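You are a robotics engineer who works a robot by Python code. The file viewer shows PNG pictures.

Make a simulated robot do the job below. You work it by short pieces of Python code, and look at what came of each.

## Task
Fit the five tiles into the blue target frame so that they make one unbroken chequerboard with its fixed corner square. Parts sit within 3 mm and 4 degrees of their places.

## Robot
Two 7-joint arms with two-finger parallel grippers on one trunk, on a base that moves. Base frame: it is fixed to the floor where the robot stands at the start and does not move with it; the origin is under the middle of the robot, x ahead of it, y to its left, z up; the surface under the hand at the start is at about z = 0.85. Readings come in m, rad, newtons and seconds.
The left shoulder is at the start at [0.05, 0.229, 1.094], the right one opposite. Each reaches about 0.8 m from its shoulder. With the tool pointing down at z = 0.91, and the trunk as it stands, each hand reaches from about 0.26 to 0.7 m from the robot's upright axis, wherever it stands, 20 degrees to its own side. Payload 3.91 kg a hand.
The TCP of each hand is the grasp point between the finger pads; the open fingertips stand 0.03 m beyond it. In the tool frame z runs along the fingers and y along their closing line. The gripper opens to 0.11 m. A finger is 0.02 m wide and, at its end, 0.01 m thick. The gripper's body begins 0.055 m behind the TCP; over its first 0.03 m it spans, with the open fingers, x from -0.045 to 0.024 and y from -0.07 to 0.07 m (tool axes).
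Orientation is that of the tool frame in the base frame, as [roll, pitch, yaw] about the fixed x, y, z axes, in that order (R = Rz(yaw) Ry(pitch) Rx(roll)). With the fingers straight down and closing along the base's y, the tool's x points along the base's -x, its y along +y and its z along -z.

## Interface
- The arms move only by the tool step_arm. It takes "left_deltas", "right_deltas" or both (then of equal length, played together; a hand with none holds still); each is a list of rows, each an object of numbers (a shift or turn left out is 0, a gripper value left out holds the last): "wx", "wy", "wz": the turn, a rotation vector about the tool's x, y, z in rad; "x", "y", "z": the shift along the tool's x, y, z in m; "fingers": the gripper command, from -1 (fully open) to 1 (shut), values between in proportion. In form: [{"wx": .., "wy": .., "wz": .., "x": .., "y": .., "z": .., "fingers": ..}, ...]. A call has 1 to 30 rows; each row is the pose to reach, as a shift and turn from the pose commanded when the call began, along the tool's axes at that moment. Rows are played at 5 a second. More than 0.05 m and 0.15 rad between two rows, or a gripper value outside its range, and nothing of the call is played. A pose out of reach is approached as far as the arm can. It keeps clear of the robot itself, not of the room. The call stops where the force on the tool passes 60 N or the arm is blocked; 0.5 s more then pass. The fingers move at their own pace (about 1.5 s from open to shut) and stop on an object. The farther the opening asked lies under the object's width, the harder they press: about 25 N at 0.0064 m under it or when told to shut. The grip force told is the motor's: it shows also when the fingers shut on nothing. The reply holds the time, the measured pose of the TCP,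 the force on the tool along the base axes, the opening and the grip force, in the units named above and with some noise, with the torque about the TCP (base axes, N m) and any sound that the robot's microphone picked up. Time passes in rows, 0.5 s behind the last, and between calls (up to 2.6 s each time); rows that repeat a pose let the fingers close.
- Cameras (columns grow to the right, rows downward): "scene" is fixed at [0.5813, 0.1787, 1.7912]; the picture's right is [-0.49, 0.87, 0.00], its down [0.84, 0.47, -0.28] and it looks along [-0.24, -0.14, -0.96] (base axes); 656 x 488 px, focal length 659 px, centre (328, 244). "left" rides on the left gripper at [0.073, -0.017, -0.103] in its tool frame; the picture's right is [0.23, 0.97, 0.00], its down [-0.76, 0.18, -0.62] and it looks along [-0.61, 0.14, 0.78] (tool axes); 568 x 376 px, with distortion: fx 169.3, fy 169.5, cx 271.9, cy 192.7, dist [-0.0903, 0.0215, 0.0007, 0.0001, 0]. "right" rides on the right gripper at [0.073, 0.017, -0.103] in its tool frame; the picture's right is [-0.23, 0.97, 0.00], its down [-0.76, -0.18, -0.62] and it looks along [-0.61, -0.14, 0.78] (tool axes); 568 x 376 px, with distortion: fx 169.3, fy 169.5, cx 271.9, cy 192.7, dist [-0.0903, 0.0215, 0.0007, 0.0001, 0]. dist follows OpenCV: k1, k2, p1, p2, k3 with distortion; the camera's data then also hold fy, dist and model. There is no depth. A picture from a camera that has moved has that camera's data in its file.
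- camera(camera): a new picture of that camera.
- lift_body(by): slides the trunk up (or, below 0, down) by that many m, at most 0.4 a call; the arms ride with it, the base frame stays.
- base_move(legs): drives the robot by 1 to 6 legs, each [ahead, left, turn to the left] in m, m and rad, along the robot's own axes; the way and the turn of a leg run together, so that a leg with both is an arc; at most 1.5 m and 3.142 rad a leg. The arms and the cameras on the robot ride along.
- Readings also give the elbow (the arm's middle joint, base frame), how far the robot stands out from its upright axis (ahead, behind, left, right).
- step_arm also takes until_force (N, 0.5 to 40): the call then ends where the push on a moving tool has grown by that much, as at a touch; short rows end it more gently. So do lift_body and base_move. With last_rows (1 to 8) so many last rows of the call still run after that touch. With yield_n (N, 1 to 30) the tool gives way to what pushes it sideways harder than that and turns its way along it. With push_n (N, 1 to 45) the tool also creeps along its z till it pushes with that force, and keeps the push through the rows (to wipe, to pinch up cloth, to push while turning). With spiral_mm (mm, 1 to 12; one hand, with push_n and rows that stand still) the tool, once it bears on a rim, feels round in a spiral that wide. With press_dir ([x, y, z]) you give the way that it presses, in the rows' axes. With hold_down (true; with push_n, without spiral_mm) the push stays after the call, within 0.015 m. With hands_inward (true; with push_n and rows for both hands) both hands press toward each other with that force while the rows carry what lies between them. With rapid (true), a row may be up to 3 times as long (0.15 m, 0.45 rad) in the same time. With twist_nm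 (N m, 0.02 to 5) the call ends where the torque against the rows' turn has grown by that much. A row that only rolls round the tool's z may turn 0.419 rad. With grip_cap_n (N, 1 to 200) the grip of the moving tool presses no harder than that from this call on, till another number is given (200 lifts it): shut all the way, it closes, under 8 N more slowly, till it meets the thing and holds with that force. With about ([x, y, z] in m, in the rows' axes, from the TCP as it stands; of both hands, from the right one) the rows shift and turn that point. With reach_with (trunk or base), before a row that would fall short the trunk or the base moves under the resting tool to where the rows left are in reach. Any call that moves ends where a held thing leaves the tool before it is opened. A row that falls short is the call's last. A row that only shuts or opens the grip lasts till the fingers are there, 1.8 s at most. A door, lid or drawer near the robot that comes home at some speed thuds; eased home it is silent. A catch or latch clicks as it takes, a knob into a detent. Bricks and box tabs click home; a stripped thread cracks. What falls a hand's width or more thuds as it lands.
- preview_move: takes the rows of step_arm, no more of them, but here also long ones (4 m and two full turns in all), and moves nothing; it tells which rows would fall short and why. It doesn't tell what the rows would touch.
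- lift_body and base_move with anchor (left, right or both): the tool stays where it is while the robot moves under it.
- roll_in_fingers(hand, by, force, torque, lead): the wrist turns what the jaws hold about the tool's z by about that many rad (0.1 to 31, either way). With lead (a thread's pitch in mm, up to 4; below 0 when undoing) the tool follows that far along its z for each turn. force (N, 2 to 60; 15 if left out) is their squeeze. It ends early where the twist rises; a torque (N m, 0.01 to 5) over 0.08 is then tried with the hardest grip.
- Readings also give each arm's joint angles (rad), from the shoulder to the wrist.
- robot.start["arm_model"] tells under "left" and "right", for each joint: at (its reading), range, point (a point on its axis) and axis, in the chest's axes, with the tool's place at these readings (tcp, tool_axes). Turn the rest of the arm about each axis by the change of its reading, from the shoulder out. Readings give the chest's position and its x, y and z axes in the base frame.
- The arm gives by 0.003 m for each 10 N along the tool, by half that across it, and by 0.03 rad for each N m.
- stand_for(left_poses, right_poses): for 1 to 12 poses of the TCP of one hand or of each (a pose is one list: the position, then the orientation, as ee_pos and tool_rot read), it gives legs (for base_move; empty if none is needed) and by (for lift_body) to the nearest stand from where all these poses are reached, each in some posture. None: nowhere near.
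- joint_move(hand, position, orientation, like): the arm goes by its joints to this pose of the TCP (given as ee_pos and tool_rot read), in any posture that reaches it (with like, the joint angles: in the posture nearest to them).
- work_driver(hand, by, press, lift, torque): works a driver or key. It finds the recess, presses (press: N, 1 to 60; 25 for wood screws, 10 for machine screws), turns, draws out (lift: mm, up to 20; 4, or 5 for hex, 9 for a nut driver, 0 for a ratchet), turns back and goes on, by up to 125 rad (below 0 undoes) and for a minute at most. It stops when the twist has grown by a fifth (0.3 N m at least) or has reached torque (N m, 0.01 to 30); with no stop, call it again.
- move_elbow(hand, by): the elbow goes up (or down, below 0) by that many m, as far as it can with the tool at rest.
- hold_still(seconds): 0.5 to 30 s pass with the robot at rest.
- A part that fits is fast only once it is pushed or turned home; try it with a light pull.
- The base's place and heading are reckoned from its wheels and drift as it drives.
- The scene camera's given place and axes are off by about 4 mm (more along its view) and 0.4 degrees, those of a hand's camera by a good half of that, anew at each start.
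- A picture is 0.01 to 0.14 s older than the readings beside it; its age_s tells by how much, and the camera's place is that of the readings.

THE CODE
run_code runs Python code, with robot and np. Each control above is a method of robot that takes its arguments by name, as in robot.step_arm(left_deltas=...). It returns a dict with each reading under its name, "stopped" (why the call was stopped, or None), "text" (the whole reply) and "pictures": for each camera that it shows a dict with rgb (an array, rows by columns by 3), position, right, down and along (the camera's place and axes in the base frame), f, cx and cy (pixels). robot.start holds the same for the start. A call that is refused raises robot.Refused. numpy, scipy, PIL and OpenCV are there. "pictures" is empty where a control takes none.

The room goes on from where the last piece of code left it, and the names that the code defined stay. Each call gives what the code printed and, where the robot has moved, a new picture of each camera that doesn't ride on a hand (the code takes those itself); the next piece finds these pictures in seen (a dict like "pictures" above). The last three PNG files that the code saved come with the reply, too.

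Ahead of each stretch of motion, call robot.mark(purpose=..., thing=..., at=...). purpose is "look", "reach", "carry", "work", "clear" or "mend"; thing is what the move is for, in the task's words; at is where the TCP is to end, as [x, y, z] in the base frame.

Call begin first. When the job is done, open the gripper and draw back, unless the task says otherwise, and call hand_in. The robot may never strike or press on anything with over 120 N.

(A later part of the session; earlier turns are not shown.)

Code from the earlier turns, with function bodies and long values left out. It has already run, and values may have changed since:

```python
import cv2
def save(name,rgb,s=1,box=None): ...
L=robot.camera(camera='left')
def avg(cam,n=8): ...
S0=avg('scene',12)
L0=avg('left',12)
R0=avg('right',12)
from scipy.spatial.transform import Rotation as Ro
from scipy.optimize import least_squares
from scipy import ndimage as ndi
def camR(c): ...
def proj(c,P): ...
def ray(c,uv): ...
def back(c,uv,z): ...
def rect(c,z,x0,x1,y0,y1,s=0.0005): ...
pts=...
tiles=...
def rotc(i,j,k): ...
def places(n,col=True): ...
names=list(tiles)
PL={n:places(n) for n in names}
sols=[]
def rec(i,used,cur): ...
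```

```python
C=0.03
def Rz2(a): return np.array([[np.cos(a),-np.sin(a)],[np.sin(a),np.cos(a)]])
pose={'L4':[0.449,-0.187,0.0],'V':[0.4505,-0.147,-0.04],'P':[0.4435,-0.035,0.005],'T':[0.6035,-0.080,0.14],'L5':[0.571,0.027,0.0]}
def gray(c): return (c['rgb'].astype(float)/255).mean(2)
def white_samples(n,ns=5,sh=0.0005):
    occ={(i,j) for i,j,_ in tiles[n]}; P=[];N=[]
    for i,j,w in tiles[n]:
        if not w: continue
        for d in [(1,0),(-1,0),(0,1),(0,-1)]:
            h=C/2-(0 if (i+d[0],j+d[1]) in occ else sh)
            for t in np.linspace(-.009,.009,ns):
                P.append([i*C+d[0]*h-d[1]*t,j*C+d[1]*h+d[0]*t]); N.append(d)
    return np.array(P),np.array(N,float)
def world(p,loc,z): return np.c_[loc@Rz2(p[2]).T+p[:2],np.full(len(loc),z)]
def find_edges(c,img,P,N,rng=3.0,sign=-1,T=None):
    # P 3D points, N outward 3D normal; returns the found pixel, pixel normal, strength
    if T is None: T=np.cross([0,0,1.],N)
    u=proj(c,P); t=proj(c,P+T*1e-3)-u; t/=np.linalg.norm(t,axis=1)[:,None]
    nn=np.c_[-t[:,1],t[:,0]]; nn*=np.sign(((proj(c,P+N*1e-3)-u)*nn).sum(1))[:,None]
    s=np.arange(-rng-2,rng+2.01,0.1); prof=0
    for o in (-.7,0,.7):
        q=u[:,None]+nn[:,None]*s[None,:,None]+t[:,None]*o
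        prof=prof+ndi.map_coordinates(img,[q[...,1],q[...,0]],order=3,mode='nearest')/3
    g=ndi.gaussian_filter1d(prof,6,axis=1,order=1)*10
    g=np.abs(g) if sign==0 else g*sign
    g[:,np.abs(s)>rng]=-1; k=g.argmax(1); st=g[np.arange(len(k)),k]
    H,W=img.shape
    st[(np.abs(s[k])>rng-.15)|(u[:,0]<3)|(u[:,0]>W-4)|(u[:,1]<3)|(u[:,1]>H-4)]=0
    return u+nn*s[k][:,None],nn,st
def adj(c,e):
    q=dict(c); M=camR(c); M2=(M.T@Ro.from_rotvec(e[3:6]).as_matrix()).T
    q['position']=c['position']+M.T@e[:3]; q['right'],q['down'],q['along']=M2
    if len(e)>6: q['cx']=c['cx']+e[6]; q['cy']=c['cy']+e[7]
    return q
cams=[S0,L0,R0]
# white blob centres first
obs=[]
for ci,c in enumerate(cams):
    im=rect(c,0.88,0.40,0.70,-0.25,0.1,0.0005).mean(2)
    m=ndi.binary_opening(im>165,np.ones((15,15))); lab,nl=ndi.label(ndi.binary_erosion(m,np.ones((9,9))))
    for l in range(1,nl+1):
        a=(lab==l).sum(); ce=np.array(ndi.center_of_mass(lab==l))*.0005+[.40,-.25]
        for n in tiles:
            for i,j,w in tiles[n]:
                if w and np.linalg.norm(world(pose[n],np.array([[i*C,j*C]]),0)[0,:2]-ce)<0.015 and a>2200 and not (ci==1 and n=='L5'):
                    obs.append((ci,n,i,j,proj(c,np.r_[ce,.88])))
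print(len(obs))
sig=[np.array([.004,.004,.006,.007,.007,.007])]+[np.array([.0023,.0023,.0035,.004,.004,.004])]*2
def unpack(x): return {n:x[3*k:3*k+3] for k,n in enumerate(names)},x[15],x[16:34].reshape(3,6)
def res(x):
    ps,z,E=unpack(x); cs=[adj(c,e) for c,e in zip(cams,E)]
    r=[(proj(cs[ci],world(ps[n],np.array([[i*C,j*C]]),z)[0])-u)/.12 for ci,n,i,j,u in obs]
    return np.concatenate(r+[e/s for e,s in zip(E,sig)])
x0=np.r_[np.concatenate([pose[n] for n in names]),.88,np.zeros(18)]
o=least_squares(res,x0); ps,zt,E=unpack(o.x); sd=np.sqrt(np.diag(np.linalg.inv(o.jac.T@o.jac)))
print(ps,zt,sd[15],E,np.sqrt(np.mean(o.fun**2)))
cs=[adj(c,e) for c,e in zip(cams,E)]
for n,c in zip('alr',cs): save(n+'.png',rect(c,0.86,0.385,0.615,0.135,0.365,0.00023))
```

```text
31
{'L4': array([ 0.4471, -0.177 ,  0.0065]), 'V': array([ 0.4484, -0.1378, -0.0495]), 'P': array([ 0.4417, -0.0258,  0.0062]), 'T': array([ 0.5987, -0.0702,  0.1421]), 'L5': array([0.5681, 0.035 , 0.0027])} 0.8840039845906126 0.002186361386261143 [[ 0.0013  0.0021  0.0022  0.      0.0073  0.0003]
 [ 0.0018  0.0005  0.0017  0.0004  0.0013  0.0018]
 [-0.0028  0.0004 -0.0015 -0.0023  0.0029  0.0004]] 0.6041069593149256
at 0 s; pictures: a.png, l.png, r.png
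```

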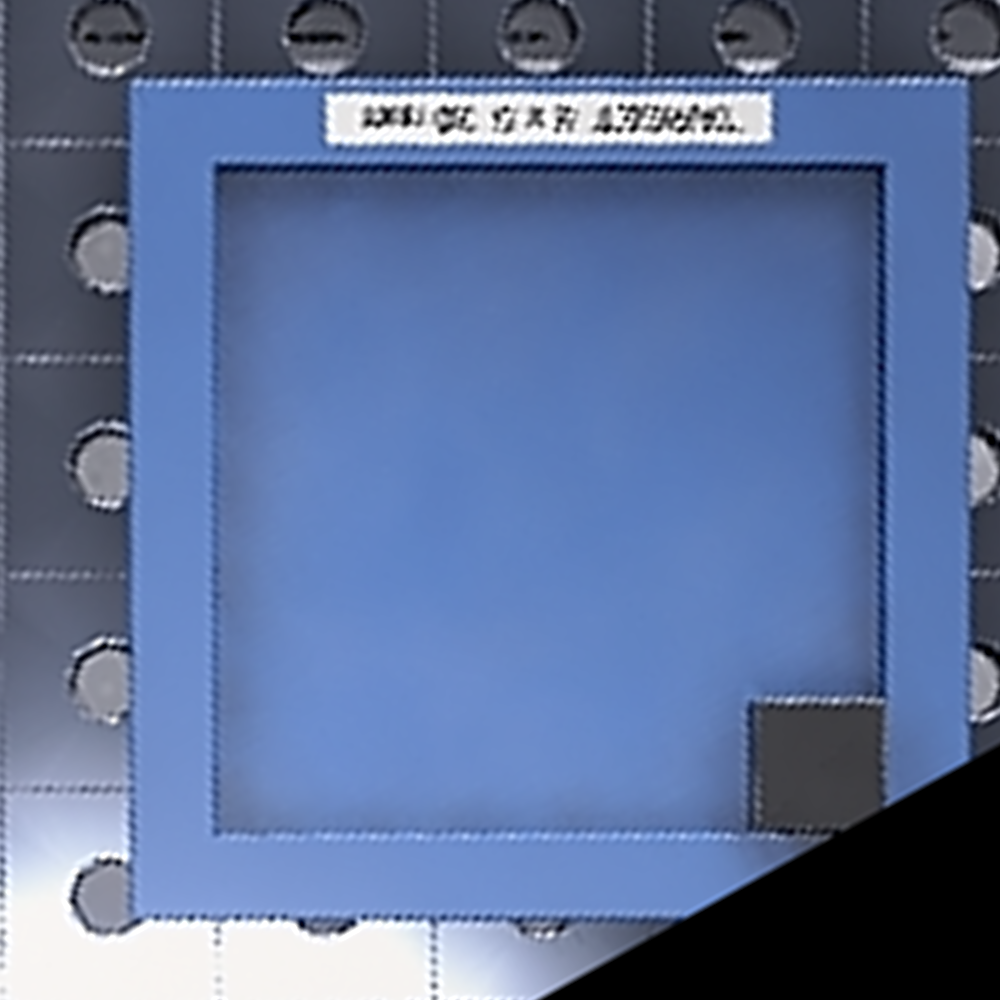

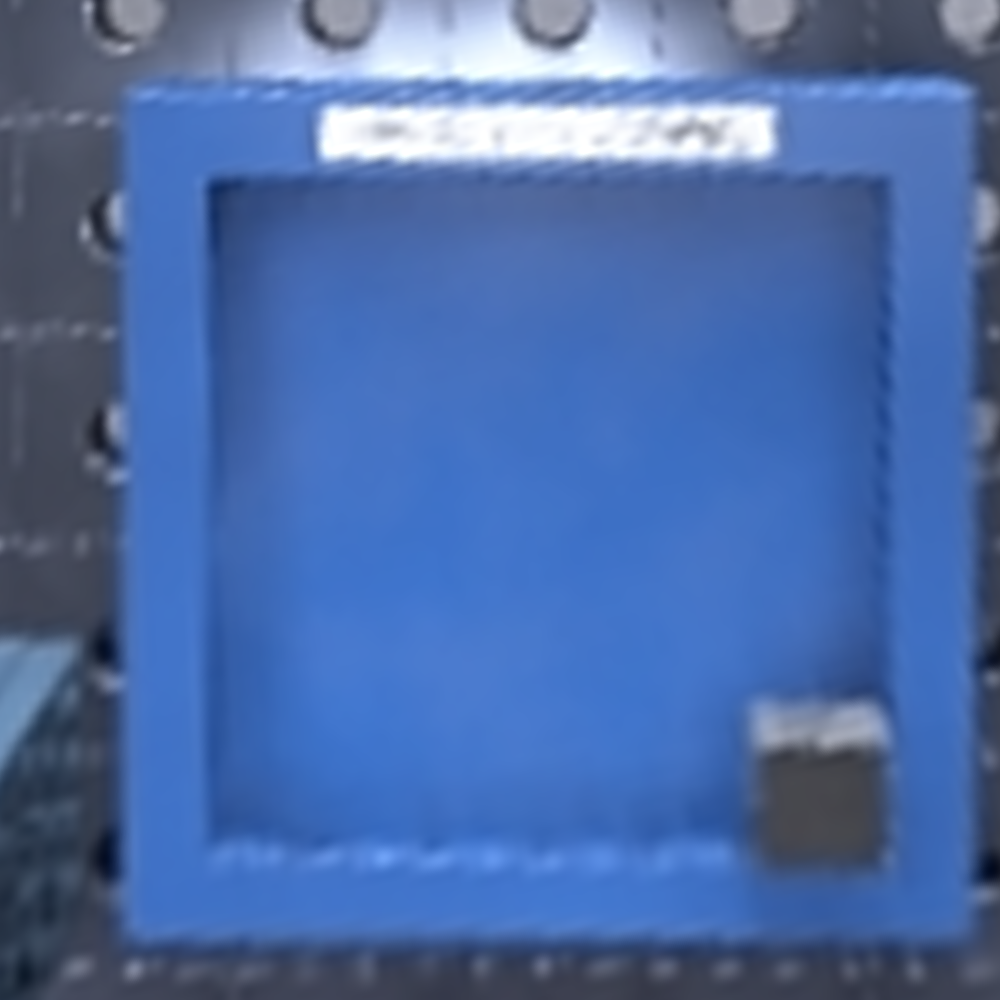

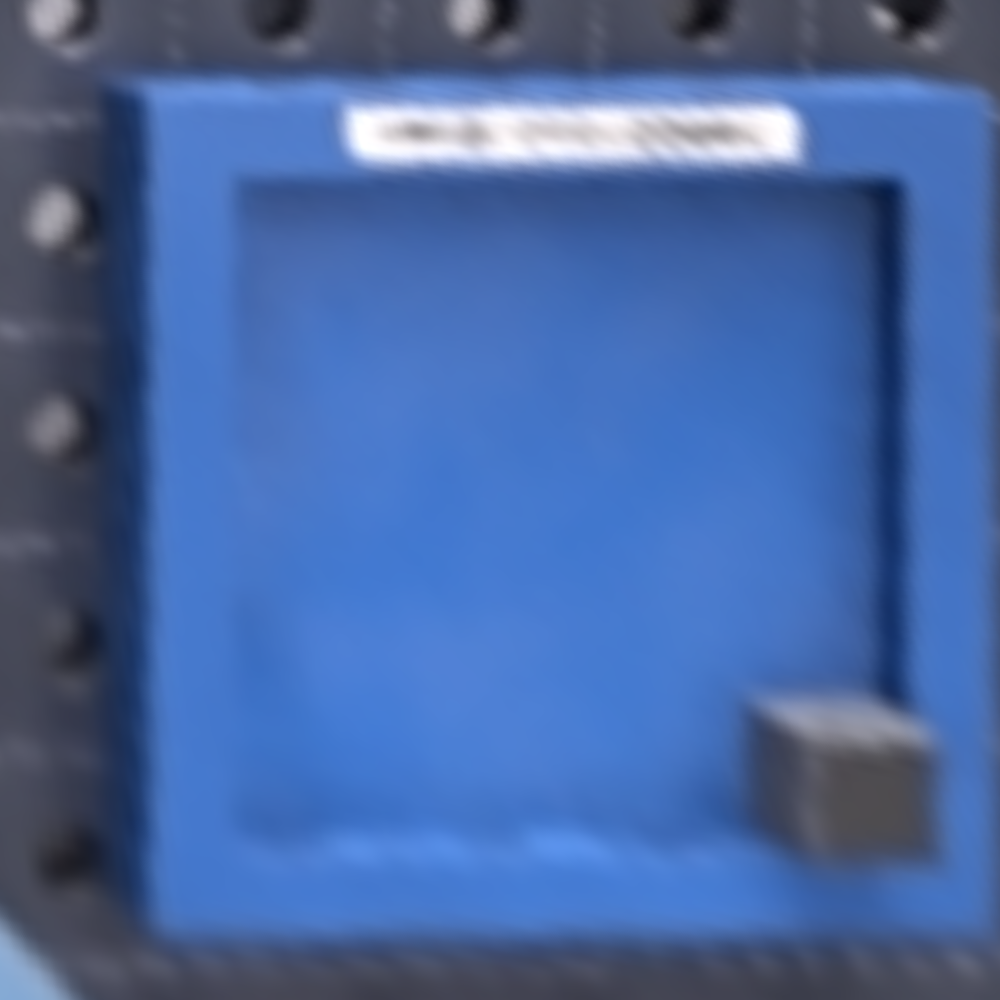

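```python
R_DOWN=np.diag([-1.,1,-1])
def Rpsi(psi): return Ro.from_euler('z',psi).as_matrix()@R_DOWN
st=robot.start
cmd={h:(np.array(st['arm_model'][h]['tcp'])+np.array([0,0,st['chest position'][2]]),R_DOWN.copy()) for h in ('left','right')}
def row(h,p,R,f=None,base=None):
    p0,R0_=base or cmd[h]; d=R0_.T@(np.array(p)-p0); w=Ro.from_matrix(R0_.T@R).as_rotvec()
    r=dict(x=d[0],y=d[1],z=d[2],wx=w[0],wy=w[1],wz=w[2]); r={k:float(v) for k,v in r.items()}
    if f is not None: r['fingers']=float(f)
    return r
rr=row('right',[0.30,-0.30,1.22],R_DOWN)
for nm,p,psi in [('L4',[.447,-.147,.907],-90),('L4p',[.47,.2,.898],0),('L5',[.628,.065,.907],0),('L5b',[.61,.065,.907],0),('L5p',[.56,.24,.898],-90),('V',[.481,-.079,.907],0),('Vp',[.5,.32,.898],0),('T',[.59,-.011,.907],8),('Tp',[.44,.26,.898],90),('Ts',[.624,-.036,.907],-82),('P',[.457,-.005,.907],90)]:
    r=robot.preview_move(left_deltas=[row('left',np.array(p)+[0,0,.06],Rpsi(np.radians(psi))),row('left',p,Rpsi(np.radians(psi)))],right_deltas=[rr,rr])
    print(nm,r['text'])
print(r.keys()); print(L.keys())
save('l.png',L0['rgb'],10,(130,125,230,215)); save('r.png',L0['rgb'],10,(310,155,410,245))
```

```text
L4 left hand would fall short: row 1, 2 (row 1: joint 1, 2 at its end (1 is at the shoulder); short by 0.296 m and 0.96 rad; another posture of the arm reaches the last pose; with reach_with the robot looks for a place from which the rows are in reach)
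L4p every row is in reach
L5 left hand would fall short: row 1, 2 (row 1: joint 1, 2 at its end (1 is at the shoulder); short by 0.195 m and 0.0 rad; another posture of the arm reaches the last pose; with reach_with the robot looks for a place from which the rows are in reach)
L5b left hand would fall short: row 1, 2 (row 1: joint 1, 2 at its end (1 is at the shoulder); short by 0.18 m and 0.0 rad; another posture of the arm reaches the last pose; with reach_with the robot looks for a place from which the rows are in reach)
L5p left hand would fall short: row 2 (row 2: joint 1, 2 at its end (1 is at the shoulder); short by 0.04 m and 0.0 rad; another posture of the arm reaches the last pose; with reach_with the robot looks for a place from which the rows are in reach)
V left hand would fall short: row 1, 2 (row 1: joint 1, 2 at its end (1 is at the shoulder); short by 0.238 m and 0.0 rad; another posture of the arm reaches the last pose; with reach_with the robot looks for a place from which the rows are in reach)
Vp every row is in reach
T left hand would fall short: row 1, 2 (row 1: joint 1, 2 at its end (1 is at the shoulder); short by 0.231 m and 0.07 rad; another posture of the arm reaches the last pose; with reach_with the robot looks for a place from which the rows are in reach)
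Tp every row is in reach
Ts left hand would fall short: row 1, 2 (row 1: joint 1, 2 at its end (1 is at the shoulder); short by 0.274 m and 0.89 rad; no clear posture reaches the last pose from here; it does with the base 0.1 m ahead and 0.0 to the left; it does with the tool turned by [0.07, -0.524, 0.0] rad about the base axes; with reach_with the robot looks for a place from which the rows are in reach)
P left hand would fall short: row 1, 2 (row 1: joint 1, 2 at its end (1 is at the shoulder); short by 0.15 m and 0.646 rad; another posture of the arm reaches the last pose; with reach_with the robot looks for a place from which the rows are in reach)
dict_keys(['stopped', 'text', 'left hand would fall short', 'pictures'])
dict_keys(['stopped', 'text', 'taken', 'pictures'])
at 0 s; pictures: scene, l.png, r.png
```

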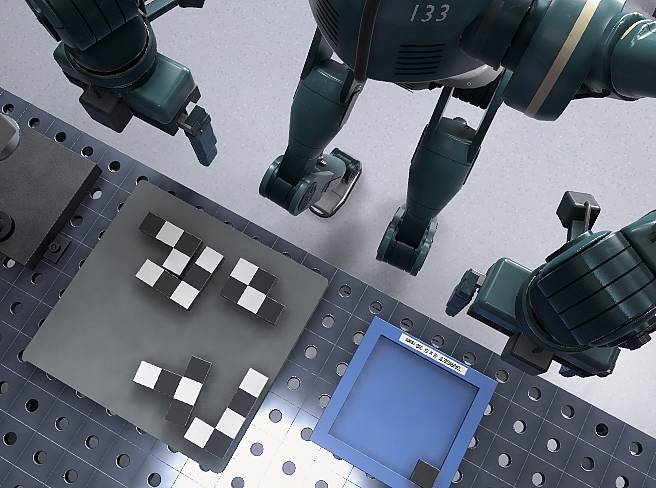

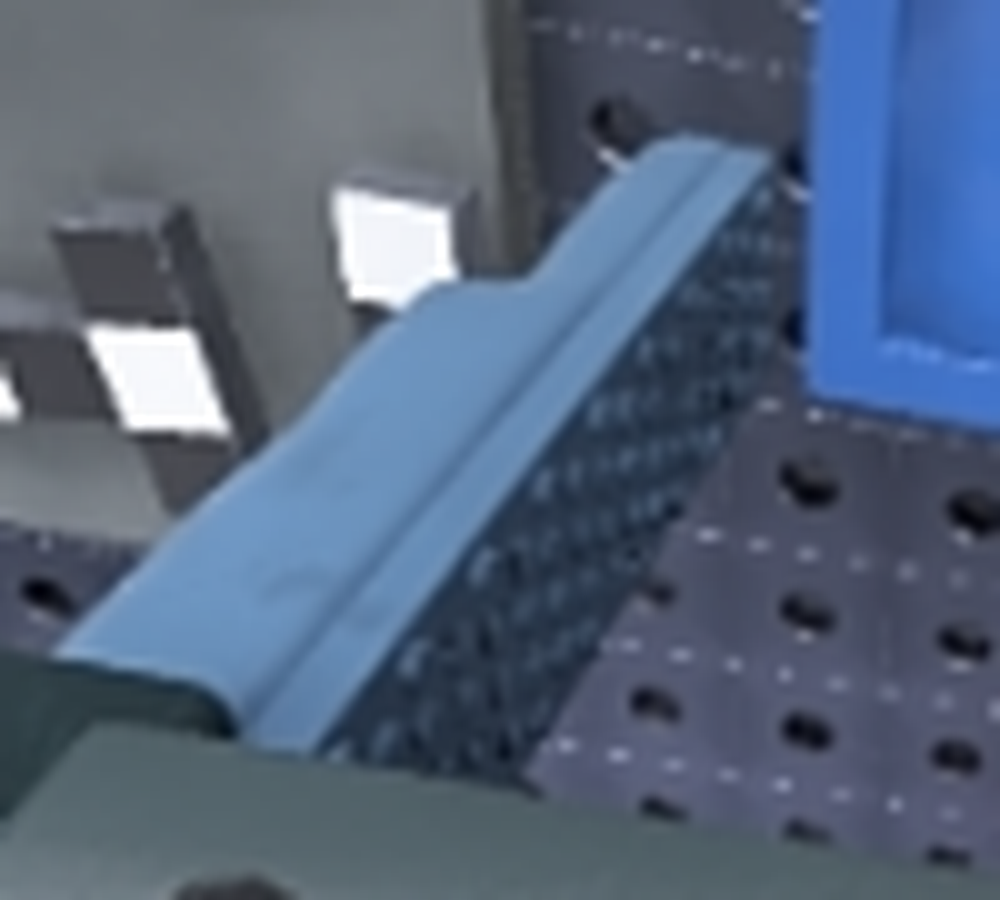

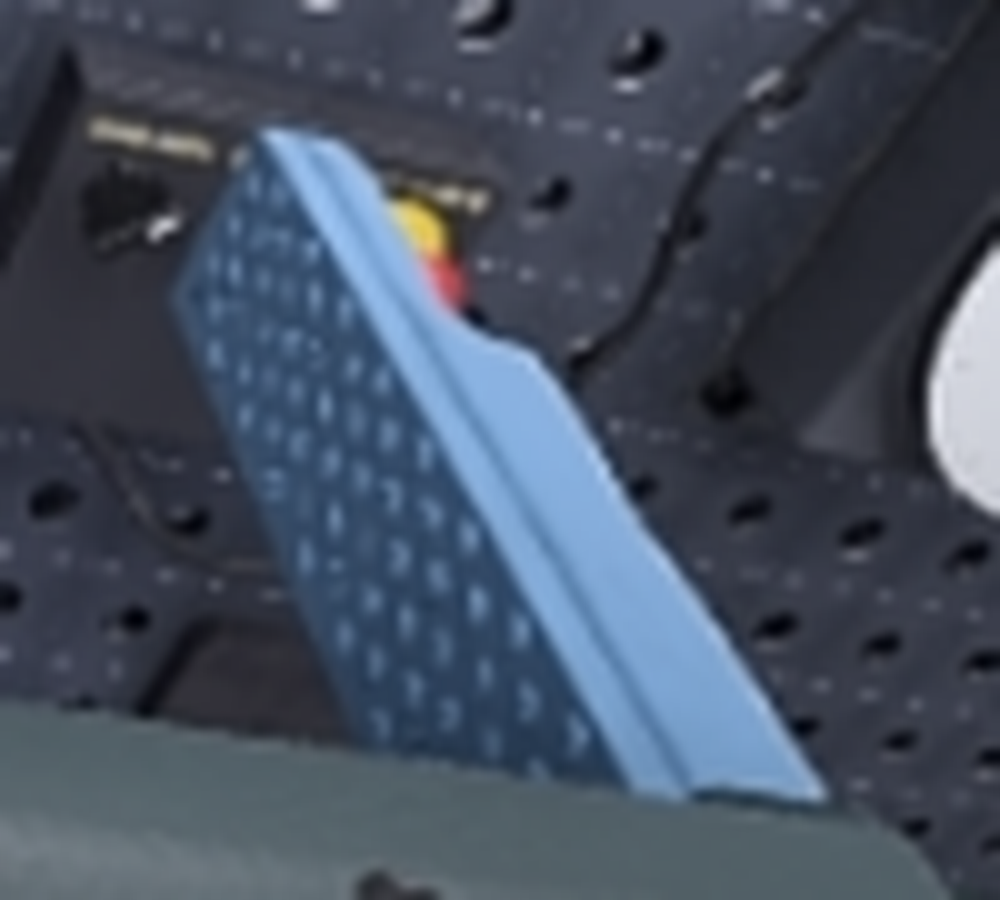

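```python
seq=[('L4p',[.47,.2,.898],0),('L5',[.62,.065,.907],0),('L5p',[.56,.24,.898],-90),('Ts',[.624,-.036,.907],-82),('Tp',[.47,.29,.898],0),('V',[.507,-.11,.907],0),('Vp',[.53,.29,.898],0),('P',[.445,-.01,.907],0),('Pp',[.485,.26,.9],-90)]
for sh in ([.05,.24,0],[.06,.28,0],[.04,.30,0]):
    rows=[row('right',[.447,-.147,.95],Rpsi(-np.pi/2))]
    for nm,p,psi in seq: rows+=[row('right',np.array(p)-sh+[0,0,.03],Rpsi(np.radians(psi)))]
    print(sh,robot.preview_move(right_deltas=rows)['text'])
tip=np.array([[x,y,.03] for y in(-.055,.055) for x in (.01,-.01)])
for h,c in (('left',L0),('right',R0)):
    m=st['arm_model'][h]; Rt=np.array(m['tool_axes']).T; p=np.array(m['tcp'])+st['chest position']
    print(h,Rt.T@(c['position']-p), camR(c)@Rt); print(proj(c,tip@Rt.T+p))
    print(proj(c,(tip-[.073,-.017 if h=='left' else .017,-.103])@Rt.T+c['position']))
save('l.png',R0['rgb'],10,(150,155,250,245)); save('r.png',R0['rgb'],10,(320,125,420,215))
```

```text
[0.05, 0.24, 0] every row is in reach
[0.06, 0.28, 0] every row is in reach
[0.04, 0.3, 0] every row is in reach
left [ 0.072  -0.0159 -0.1031] [[ 0.2271  0.9739  0.0002]
 [-0.7614  0.1776 -0.6234]
 [-0.6072  0.1414  0.7819]]
[[208.4341 140.6561]
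 [208.2053 161.7814]
 [332.4428 167.1557]
 [323.5865 184.5452]]
[[209.7549 142.1418]
 [209.4358 163.0702]
 [333.0765 168.4151]
 [324.2129 185.6377]]
right [ 0.073   0.0181 -0.1013] [[-0.2287  0.9735 -0.0002]
 [-0.7611 -0.179  -0.6234]
 [-0.6069 -0.1424  0.7819]]
[[209.2795 169.7699]
 [218.3337 187.0023]
 [333.4611 143.1522]
 [333.8589 164.1866]]
[[210.8921 168.5211]
 [219.7709 185.723 ]
 [334.1782 142.0423]
 [334.5258 162.9793]]
at 0 s; pictures: scene, l.png, r.png
```

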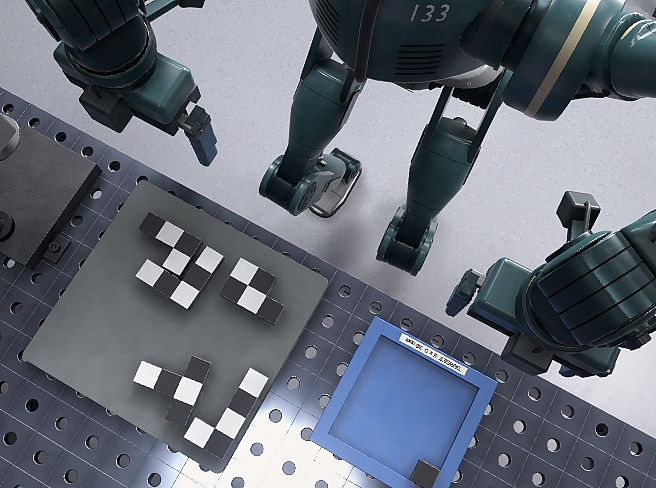

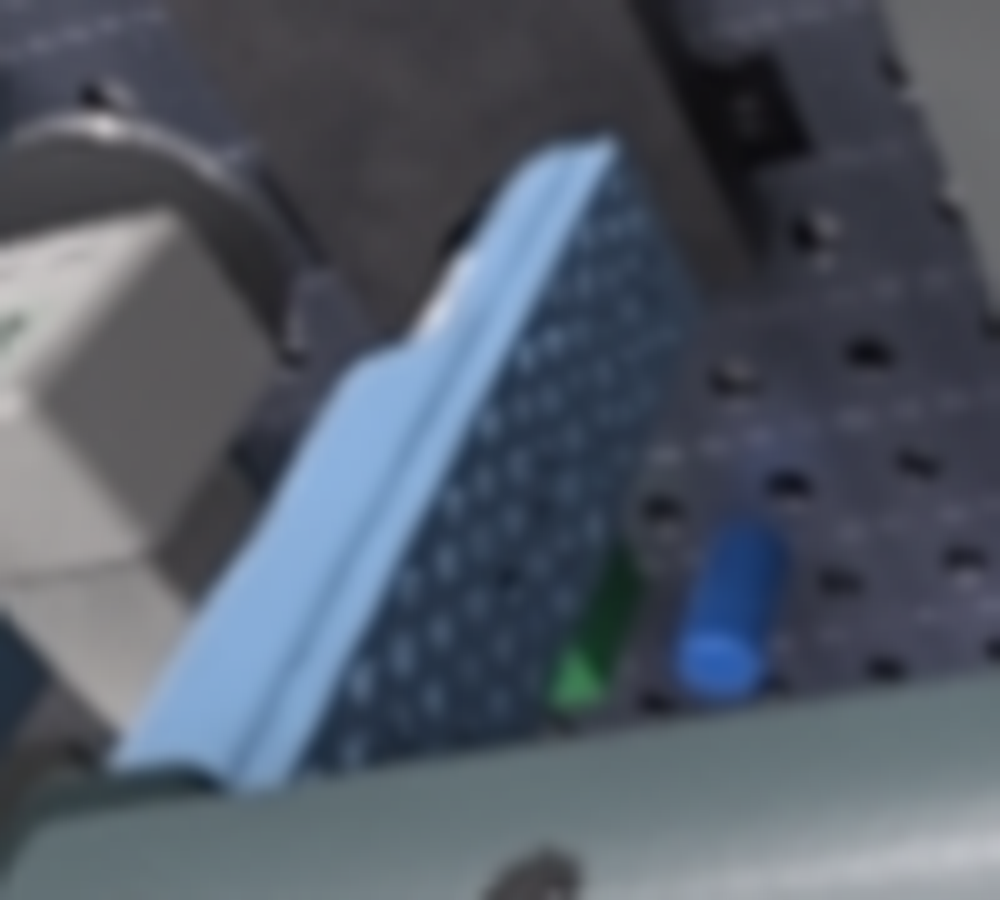

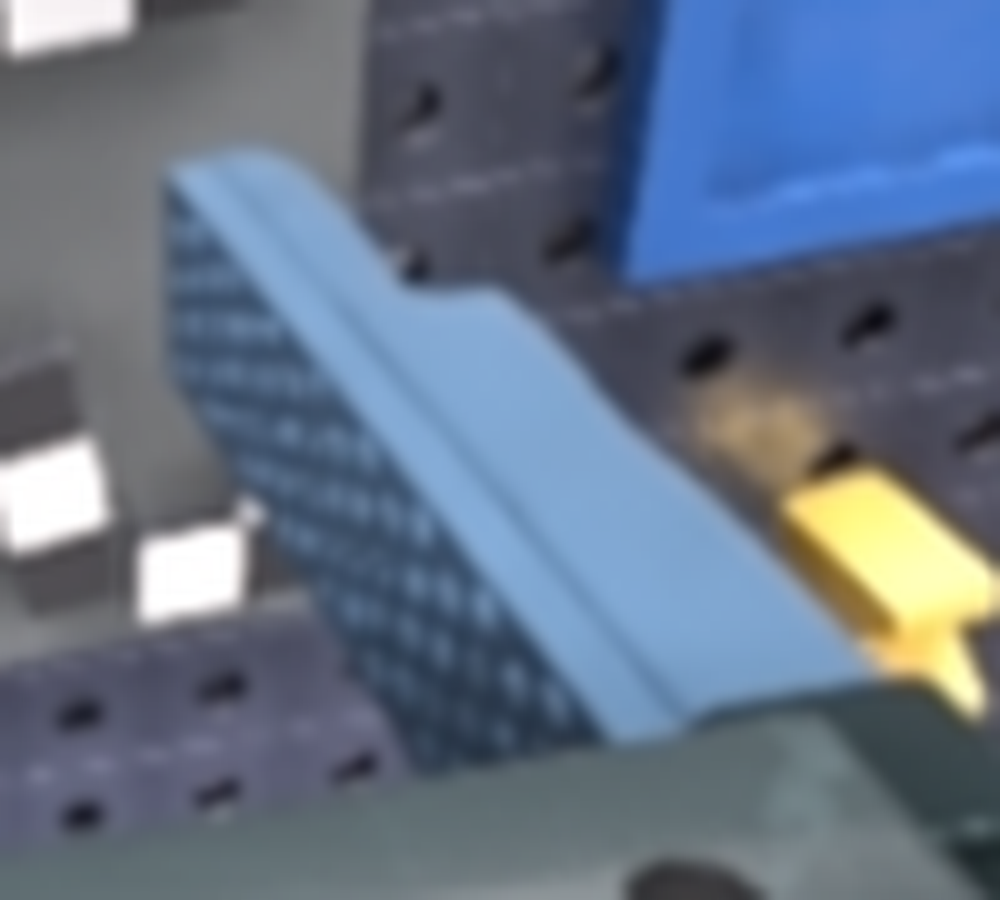

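```python
H='right'
def fg(g): return float(np.clip(1-2*g/0.11,-1,1))
cur={'p':cmd[H][0].copy(),'psi':0.0,'g':0.11,'tilt':np.zeros(3)}
def Rcmd(psi,tilt): return Rpsi(psi)@Ro.from_rotvec(tilt).as_matrix()
log=[]
def show(r):
    print('stop',r['stopped'],'t',r['clock'],'pos',r[H+'_ee_pos'],'rot',r[H+'_tool_rot'],'F',r[H+'_contact_force'],'Tq',r[H+'_ft_torque'],'gap',r[H+'_finger_gap'],r[H+'_finger_force'],'cmd',cur['p'],round(cur['psi'],4))
def plan(way,psi=None,g=None,v=0.04,w=0.13,nmin=2,rad=0.03,tilt=None,turn=(0,1),gwin=(0,.8)):
    P=np.array([cur['p']]+[np.array(q,float) for q in way]); psi=cur['psi'] if psi is None else psi; tilt=cur['tilt'] if tilt is None else np.array(tilt)
    pts_=[P[0]]
    for a,b,c in zip(P[:-2],P[1:-1],P[2:]):
        la,lc=np.linalg.norm(a-b),np.linalg.norm(c-b); A=b+(a-b)/la*min(rad,la*.55); B=b+(c-b)/lc*min(rad*1.5,lc*.45)
        pts_+=[(1-t)**2*A+2*t*(1-t)*b+t*t*B for t in np.linspace(0,1,12)]
    Q=np.array(pts_+[P[-1]]); s=np.r_[0,np.cumsum(np.linalg.norm(np.diff(Q,axis=0),axis=1))]
    n=int(max(nmin,np.ceil(1.34*s[-1]/v),np.ceil(1.34*abs(psi-cur['psi'])/w/(turn[1]-turn[0]))))
    tt=np.linspace(0,1,401); vel=np.minimum(1,np.minimum(tt,1-tt)/.25); u=np.cumsum(vel); u=np.interp(np.arange(1,n+1)/n,tt,u/u[-1])
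    rows=[]; base=(cur['p'],Rcmd(cur['psi'],cur['tilt']))
    for k in u:
        p=np.array([np.interp(k*s[-1],s,Q[:,i]) for i in range(3)]) if s[-1]>1e-9 else Q[0]
        kt=np.clip((k-turn[0])/(turn[1]-turn[0]),0,1); kg=np.clip((k-gwin[0])/(gwin[1]-gwin[0]),0,1)
        rows.append(row(H,p,Rcmd(cur['psi']+kt*(psi-cur['psi']),cur['tilt']+kt*(tilt-cur['tilt'])),None if g is None else fg(cur['g']+kg*(g-cur['g'])),base))
    return rows,dict(p=P[-1].copy(),psi=psi,g=cur['g'] if g is None else g,tilt=tilt)
def go(way,kw={},**a):
    rows,new=plan(way,**a); r=robot.step_arm(right_deltas=rows,**kw); cur.update(new); log.append((dict(cur),r)); show(r); return r
robot.mark(purpose='reach',thing='small L tile',at=[.447,-.149,.907])
r=go([[.447,-.149,.95]],psi=-np.pi/2+.006,g=.048)
print(r['text']); print(r['pictures'].keys())
V1=avg('right'); print({k:v for k,v in V1.items() if k!='rgb'}); print(Rpsi(cur['psi']).T@(V1['position']-cur['p']))
save('r.png',V1['rgb'],4,(130,40,430,260))
```

```text
stop None t 3.8 pos [0.449, -0.1493, 0.9492] rot [-3.139, -0.001, 1.58] F [-0.2, 0.1, 0.2] Tq [-0.01, -0.01, -0.03] gap 0.047 0.1 cmd [ 0.447 -0.149  0.95 ] -1.5648
clock: 3.8
left_ee_pos: [0.4105, 0.2926, 1.1729]
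left_tool_rot: [3.141, -0.001, -3.139]
left_contact_force: [0.2, 1.1, -0.1]
left_ft_torque: [0.0, 0.02, 0.02]
left_finger_gap: 0.11
left_finger_force: 0.0
left_joint angles: [-0.354, 2.407, 0.696, 1.595, 2.351, -1.691, 0.52]
left_elbow: [0.145, 0.43, 1.3129]
right_ee_pos: [0.449, -0.1493, 0.9492]
right_tool_rot: [-3.139, -0.001, 1.58]
right_contact_force: [-0.2, 0.1, 0.2]
right_ft_torque: [-0.01, -0.01, -0.03]
right_finger_gap: 0.047
right_finger_force: 0.1
right_joint angles: [2.065, 0.609, -2.063, 1.805, -1.21, 1.307, -0.532]
right_elbow: [0.2882, -0.3946, 1.2087]
right joints allow a turn about the tool's z of: [3.665, -2.443]
trunk travel left (down, up): [-0.314, 0.189]
robot x, y, heading: [0.0018, 0.0049, 0.001]
stands out: [0.505, 0.295, 0.502, 0.462]
chest position: [-0.0003, -0.0001, 1.0948]
chest axes: [[1.0, 0.0, -0.0001], [0.0, 1.0, -0.0001], [0.0001, 0.0001, 1.0]]
dict_keys([])
{'position': array([ 0.4648, -0.0748,  1.0522]), 'right': array([ 0.9758, -0.2184, -0.0038]), 'down': array([-0.1685, -0.7639,  0.6229]), 'along': array([-0.1389, -0.6074, -0.7823]), 'f': 169.3, 'cx': 271.9, 'cy': 192.7, 'fy': 169.5, 'dist': array([-0.0903,  0.0215,  0.0007,  0.0001,  0.    ]), 'model': 'radial', 'age_s': 0.033}
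[ 0.0741  0.0182 -0.1022]
at 4 s; pictures: scene, r.png
```

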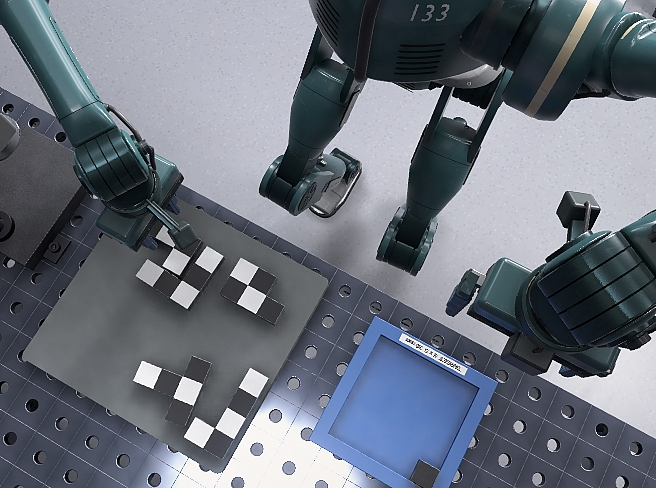

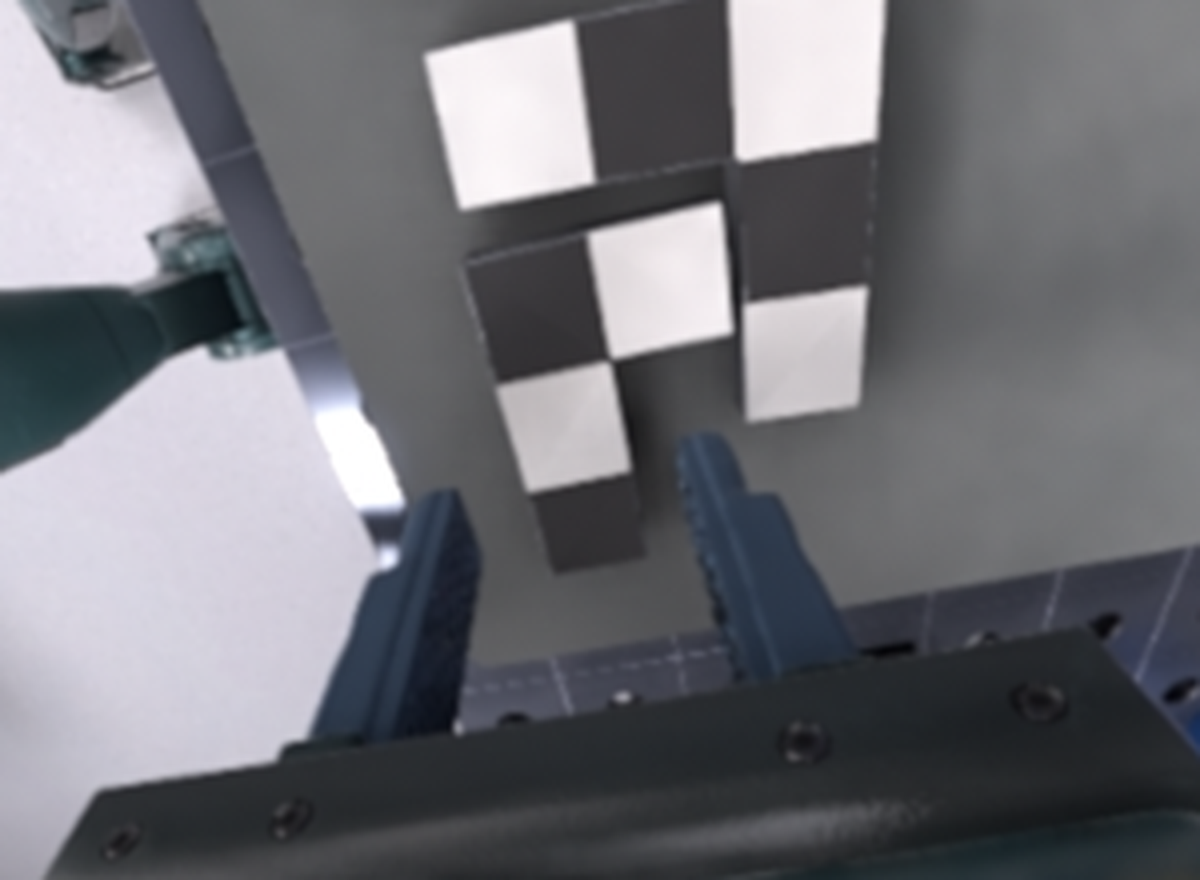

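```python
MOUNT={h:(np.array([.073,s*.017,-.103]),camR(dict(right=[-s*.228,.9737,0],down=[-.7612,-s*.1783,-.6234],along=[-.607,-s*.142,.7819]))) for h,s in(('left',-1),('right',1))}
def toolcam(h):
    p,M=MOUNT[h]; return dict(position=p,right=M[0],down=M[1],along=M[2],f=169.3,fy=169.5,cx=271.9,cy=192.7,dist=R0['dist'])
def gmask(h,gap):
    c=toolcam(h); m=np.zeros((376,568),np.uint8)
    def box(x,y,z):
        P=np.array([[a,b,d] for a in np.linspace(*x,4) for b in np.linspace(*y,6) for d in np.linspace(*z,4)]); cv2.fillConvexPoly(m,cv2.convexHull(proj(c,P).round().astype(np.int32)),1)
    for s in(-1,1):
        box((-.011,.011),(s*(gap/2-.001),s*(gap/2+.012)),(-.055,.031)); box((-.011,.011),(s*gap/2,s*(gap/2+.019)),(-.055,.008))
    box((-.045,.026),(-.075,.075),(-.085,-.054))
    return ndi.binary_dilation(m,iterations=4)
def wsamp(n,ns):
    P,N=white_samples(n,ns,0); P2,_=white_samples(n,ns,1.0); return P,N,(P2-P)
def meas_white(c,mask,n,p,z,sh=.0005,rng=2.5,ns=5,thr=.05):
    P,N,D=wsamp(n,ns); W=world(p,P+D*sh,z); Nw=np.c_[N@Rz2(p[2]).T,np.zeros(len(N))]
    q=(W-c['position'])@camR(c).T; vis=np.hypot(q[:,0],q[:,1])<1.9*q[:,2]
    u,nn,s=find_edges(c,gray(c),W,Nw,rng); ok=(s>thr)&vis
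    if mask is not None: ok&=~mask[np.clip(u[:,1].round().astype(int),0,mask.shape[0]-1),np.clip(u[:,0].round().astype(int),0,mask.shape[1]-1)]
    return P[ok],D[ok],u[ok],nn[ok]
CI={'scene':0,'left':1,'right':2}
views=[dict(c=S0,cam='scene',mask=None),dict(c=L0,cam='left',mask=gmask('left',.11)),dict(c=R0,cam='right',mask=gmask('right',.11)),dict(c=V1,cam='right',mask=gmask('right',.047))]
class Par:
    def __init__(s): s.v={}; s.m={}; s.s={}
    def add(s,k,m,sd,v=None): s.m[k]=np.atleast_1d(np.array(m,float)); s.s[k]=np.broadcast_to(np.array(sd,float),s.m[k].shape); s.v[k]=s.m[k].copy() if v is None else np.array(v,float)
    def solve(s,f,keys=None):
        keys=keys or list(s.v); ix=np.cumsum([0]+[len(s.v[k]) for k in keys])
        def un(x): d=dict(s.v); d.update({k:x[a:b] for k,a,b in zip(keys,ix[:-1],ix[1:])}); return d
        def r(x):
            d=un(x); e=f(d); e=np.sign(e)*np.sqrt(4*np.log1p(e*e/4)); return np.concatenate([e]+[(d[k]-s.m[k])/s.s[k] for k in keys])
        o=least_squares(r,np.concatenate([s.v[k] for k in keys]),x_scale='jac',max_nfev=30); s.v=un(o.x)
        sd=np.sqrt(np.diag(np.linalg.inv(o.jac.T@o.jac))); s.sd={k:sd[a:b] for k,a,b in zip(keys,ix[:-1],ix[1:])}; return o
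B=Par()
for n in names: B.add(n,ps[n],1)
B.add('zt',.884,.02); B.add('sh',.0005,.001); B.add('bloom',[0,0,0],.5); B.add('pp',[-.25,-.25],.3); B.add('tip',[.03,.01,.055],[.001,.0005,.0004])
for k in CI: B.add('m'+k,np.zeros(6),sig[CI[k]],E[CI[k]])
for i in range(1,4): B.add('v%d'%i,np.zeros(6),[.0008]*3+[.0015]*3)
def vcam(d,i):
    v=views[i]; return adj(v['c'],np.r_[d['m'+v['cam']]+d.get('v%d'%i,0),d['pp']])
tipobs={'right':np.array([(211,168.2),(219.7,185),(336,141),(336.3,162.3)]),'left':np.array([(207,139.7),(206.8,161),(335.3,167.5),(326.5,184.3)])}
def f(d,split=False):
    cs=[vcam(d,i) for i in range(len(views))]
    r=[(((proj(cs[i],world(d[n],P+D*d['sh'],d['zt'][0]))-u)*nn).sum(1)+d['bloom'][CI[views[i]['cam']]])/.25 for i,n,P,D,u,nn in M]
    t=d['tip']; tp=np.array([[x,y,t[0]] for y in(-t[2],t[2]) for x in (t[1],-t[1])])
    if usetip: r+=[(proj(adj(toolcam(h),np.r_[d['m'+h],d['pp']]),tp)-tipobs[h]).ravel()/.5 for h in tipobs]
    return r if split else np.concatenate(r)
for usetip in (False,True):
  for rng in (4,2):
    M=[(i,n)+meas_white(vcam(B.v,i),v['mask'],n,B.v[n],B.v['zt'][0],rng=rng if i==3 else 2) for i,v in enumerate(views) for n in names]; M=[m for m in M if len(m[2])]
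    B.solve(f)
  for k in B.v: print(k,B.v[k],B.sd[k])
  print([(m[0],m[1],len(r),round(float(np.std(r))*.25,2)) for m,r in zip(M,f(B.v,True))])
print(f(B.v,True)[-2:])
```

```text
L4 [ 0.4476 -0.1744  0.0038] [0.0009 0.0009 0.0032]
V [ 0.4485 -0.1356 -0.0489] [0.0009 0.0009 0.0027]
P [ 0.4421 -0.0244  0.0035] [0.0009 0.0009 0.0035]
T [ 0.5978 -0.0684  0.1433] [0.0009 0.001  0.0033]
L5 [0.567  0.0359 0.001 ] [0.001 0.001 0.003]
zt [0.8888] [0.0021]
sh [0.0008] [0.]
bloom [0.1379 0.1287 0.3435] [0.0203 0.0202 0.0188]
pp [-0.3362 -0.2098] [0.2039 0.2333]
tip [0.03  0.01  0.055] [0.001  0.0005 0.0004]
mscene [ 0.0028 -0.0002  0.0056 -0.0025  0.0054  0.0001] [0.0026 0.0023 0.0022 0.0024 0.0029 0.0026]
mleft [-0.0001  0.0001  0.0017 -0.0019  0.0001  0.0002] [0.0012 0.0016 0.002  0.0021 0.0024 0.0024]
mright [-0.0013  0.001  -0.0017 -0.0023  0.0031  0.0024] [0.001  0.0014 0.0017 0.0021 0.0022 0.0024]
v1 [-0.      0.      0.0001 -0.0003  0.      0.    ] [0.0008 0.0008 0.0008 0.0014 0.0014 0.0014]
v2 [-0.0001  0.0002 -0.0001 -0.0003  0.0004 -0.0007] [0.0008 0.0007 0.0007 0.0014 0.0013 0.0012]
v3 [-0.     -0.0001  0.     -0.0001 -0.      0.001 ] [0.0008 0.0007 0.0007 0.0014 0.0013 0.0012]
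[(0, 'L4', 40, 0.07), (0, 'V', 60, 0.06), (0, 'P', 40, 0.08), (0, 'T', 40, 0.1), (0, 'L5', 60, 0.07), (1, 'L4', 40, 0.09), (1, 'V', 60, 0.1), (1, 'P', 40, 0.08), (1, 'T', 37, 0.07), (1, 'L5', 10, 0.08), (2, 'L4', 40, 0.13), (2, 'V', 60, 0.09), (2, 'P', 40, 0.1), (2, 'T', 40, 0.08), (2, 'L5', 10, 0.08), (3, 'L4', 40, 0.08), (3, 'V', 60, 0.09), (3, 'P', 6, 0.04), (3, 'T', 3, 0.01)]
L4 [ 0.4477 -0.1749  0.0019] [0.0007 0.0006 0.0026]
V [ 0.4488 -0.136  -0.0503] [0.0006 0.0006 0.0021]
P [ 0.4426 -0.0248  0.0019] [0.0006 0.0006 0.003 ]
T [ 0.5982 -0.069   0.1419] [0.0006 0.0007 0.0028]
L5 [ 0.5676  0.0353 -0.0006] [0.0007 0.0007 0.0024]
zt [0.8868] [0.0013]
sh [0.0008] [0.]
bloom [0.1359 0.1237 0.3435] [0.0203 0.0202 0.0188]
pp [-0.2859 -0.1694] [0.1969 0.226 ]
tip [0.0296 0.0098 0.0555] [0.0009 0.0002 0.0003]
mscene [ 0.0021  0.0005  0.0074 -0.0027  0.0056  0.0017] [0.0026 0.0023 0.0016 0.0024 0.0028 0.002 ]
mleft [-0.0002  0.0005  0.0042 -0.0016 -0.0009  0.0015] [0.0004 0.0007 0.0011 0.002  0.002  0.0018]
mright [-0.0015  0.0003  0.0002 -0.0024  0.0022  0.0035] [0.0004 0.0007 0.0011 0.002  0.0019 0.0018]
v1 [-0.0001 -0.0004 -0.0002  0.0001 -0.0002  0.0003] [0.0006 0.0007 0.0007 0.0014 0.0014 0.0014]
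v2 [-0.0001  0.0001 -0.0003 -0.0001  0.0005 -0.0005] [0.0006 0.0007 0.0006 0.0013 0.0012 0.0012]
v3 [ 0.0006 -0.0003 -0.0002 -0.      0.0001  0.0013] [0.0006 0.0006 0.0006 0.0014 0.0013 0.0012]
[(0, 'L4', 40, 0.07), (0, 'V', 60, 0.06), (0, 'P', 40, 0.08), (0, 'T', 40, 0.1), (0, 'L5', 60, 0.07), (1, 'L4', 40, 0.09), (1, 'V', 60, 0.1), (1, 'P', 40, 0.1), (1, 'T', 37, 0.08), (1, 'L5', 10, 0.06), (2, 'L4', 40, 0.13), (2, 'V', 60, 0.09), (2, 'P', 40, 0.1), (2, 'T', 40, 0.08), (2, 'L5', 10, 0.07), (3, 'L4', 40, 0.09), (3, 'V', 60, 0.09), (3, 'P', 6, 0.04), (3, 'T', 3, 0.04)]
[array([ 0.0343,  0.1195,  0.1389,  0.3716, -0.2043,  0.4339, -0.4276, -0.9056]), array([ 0.1078,  0.1811,  0.2633,  0.2694,  0.1028, -0.6836, -0.5033,  0.5917])]
at 4 s; pictures: none, as the robot has not moved
```

```python
cs=[vcam(B.v,i) for i in range(4)]
import matplotlib
```

```text
Traceback (most recent call last):
  File "code10", line 3, in <module>
    import matplotlib
ModuleNotFoundError: No module named 'matplotlib'
at 4 s; pictures: none, as the robot has not moved
```

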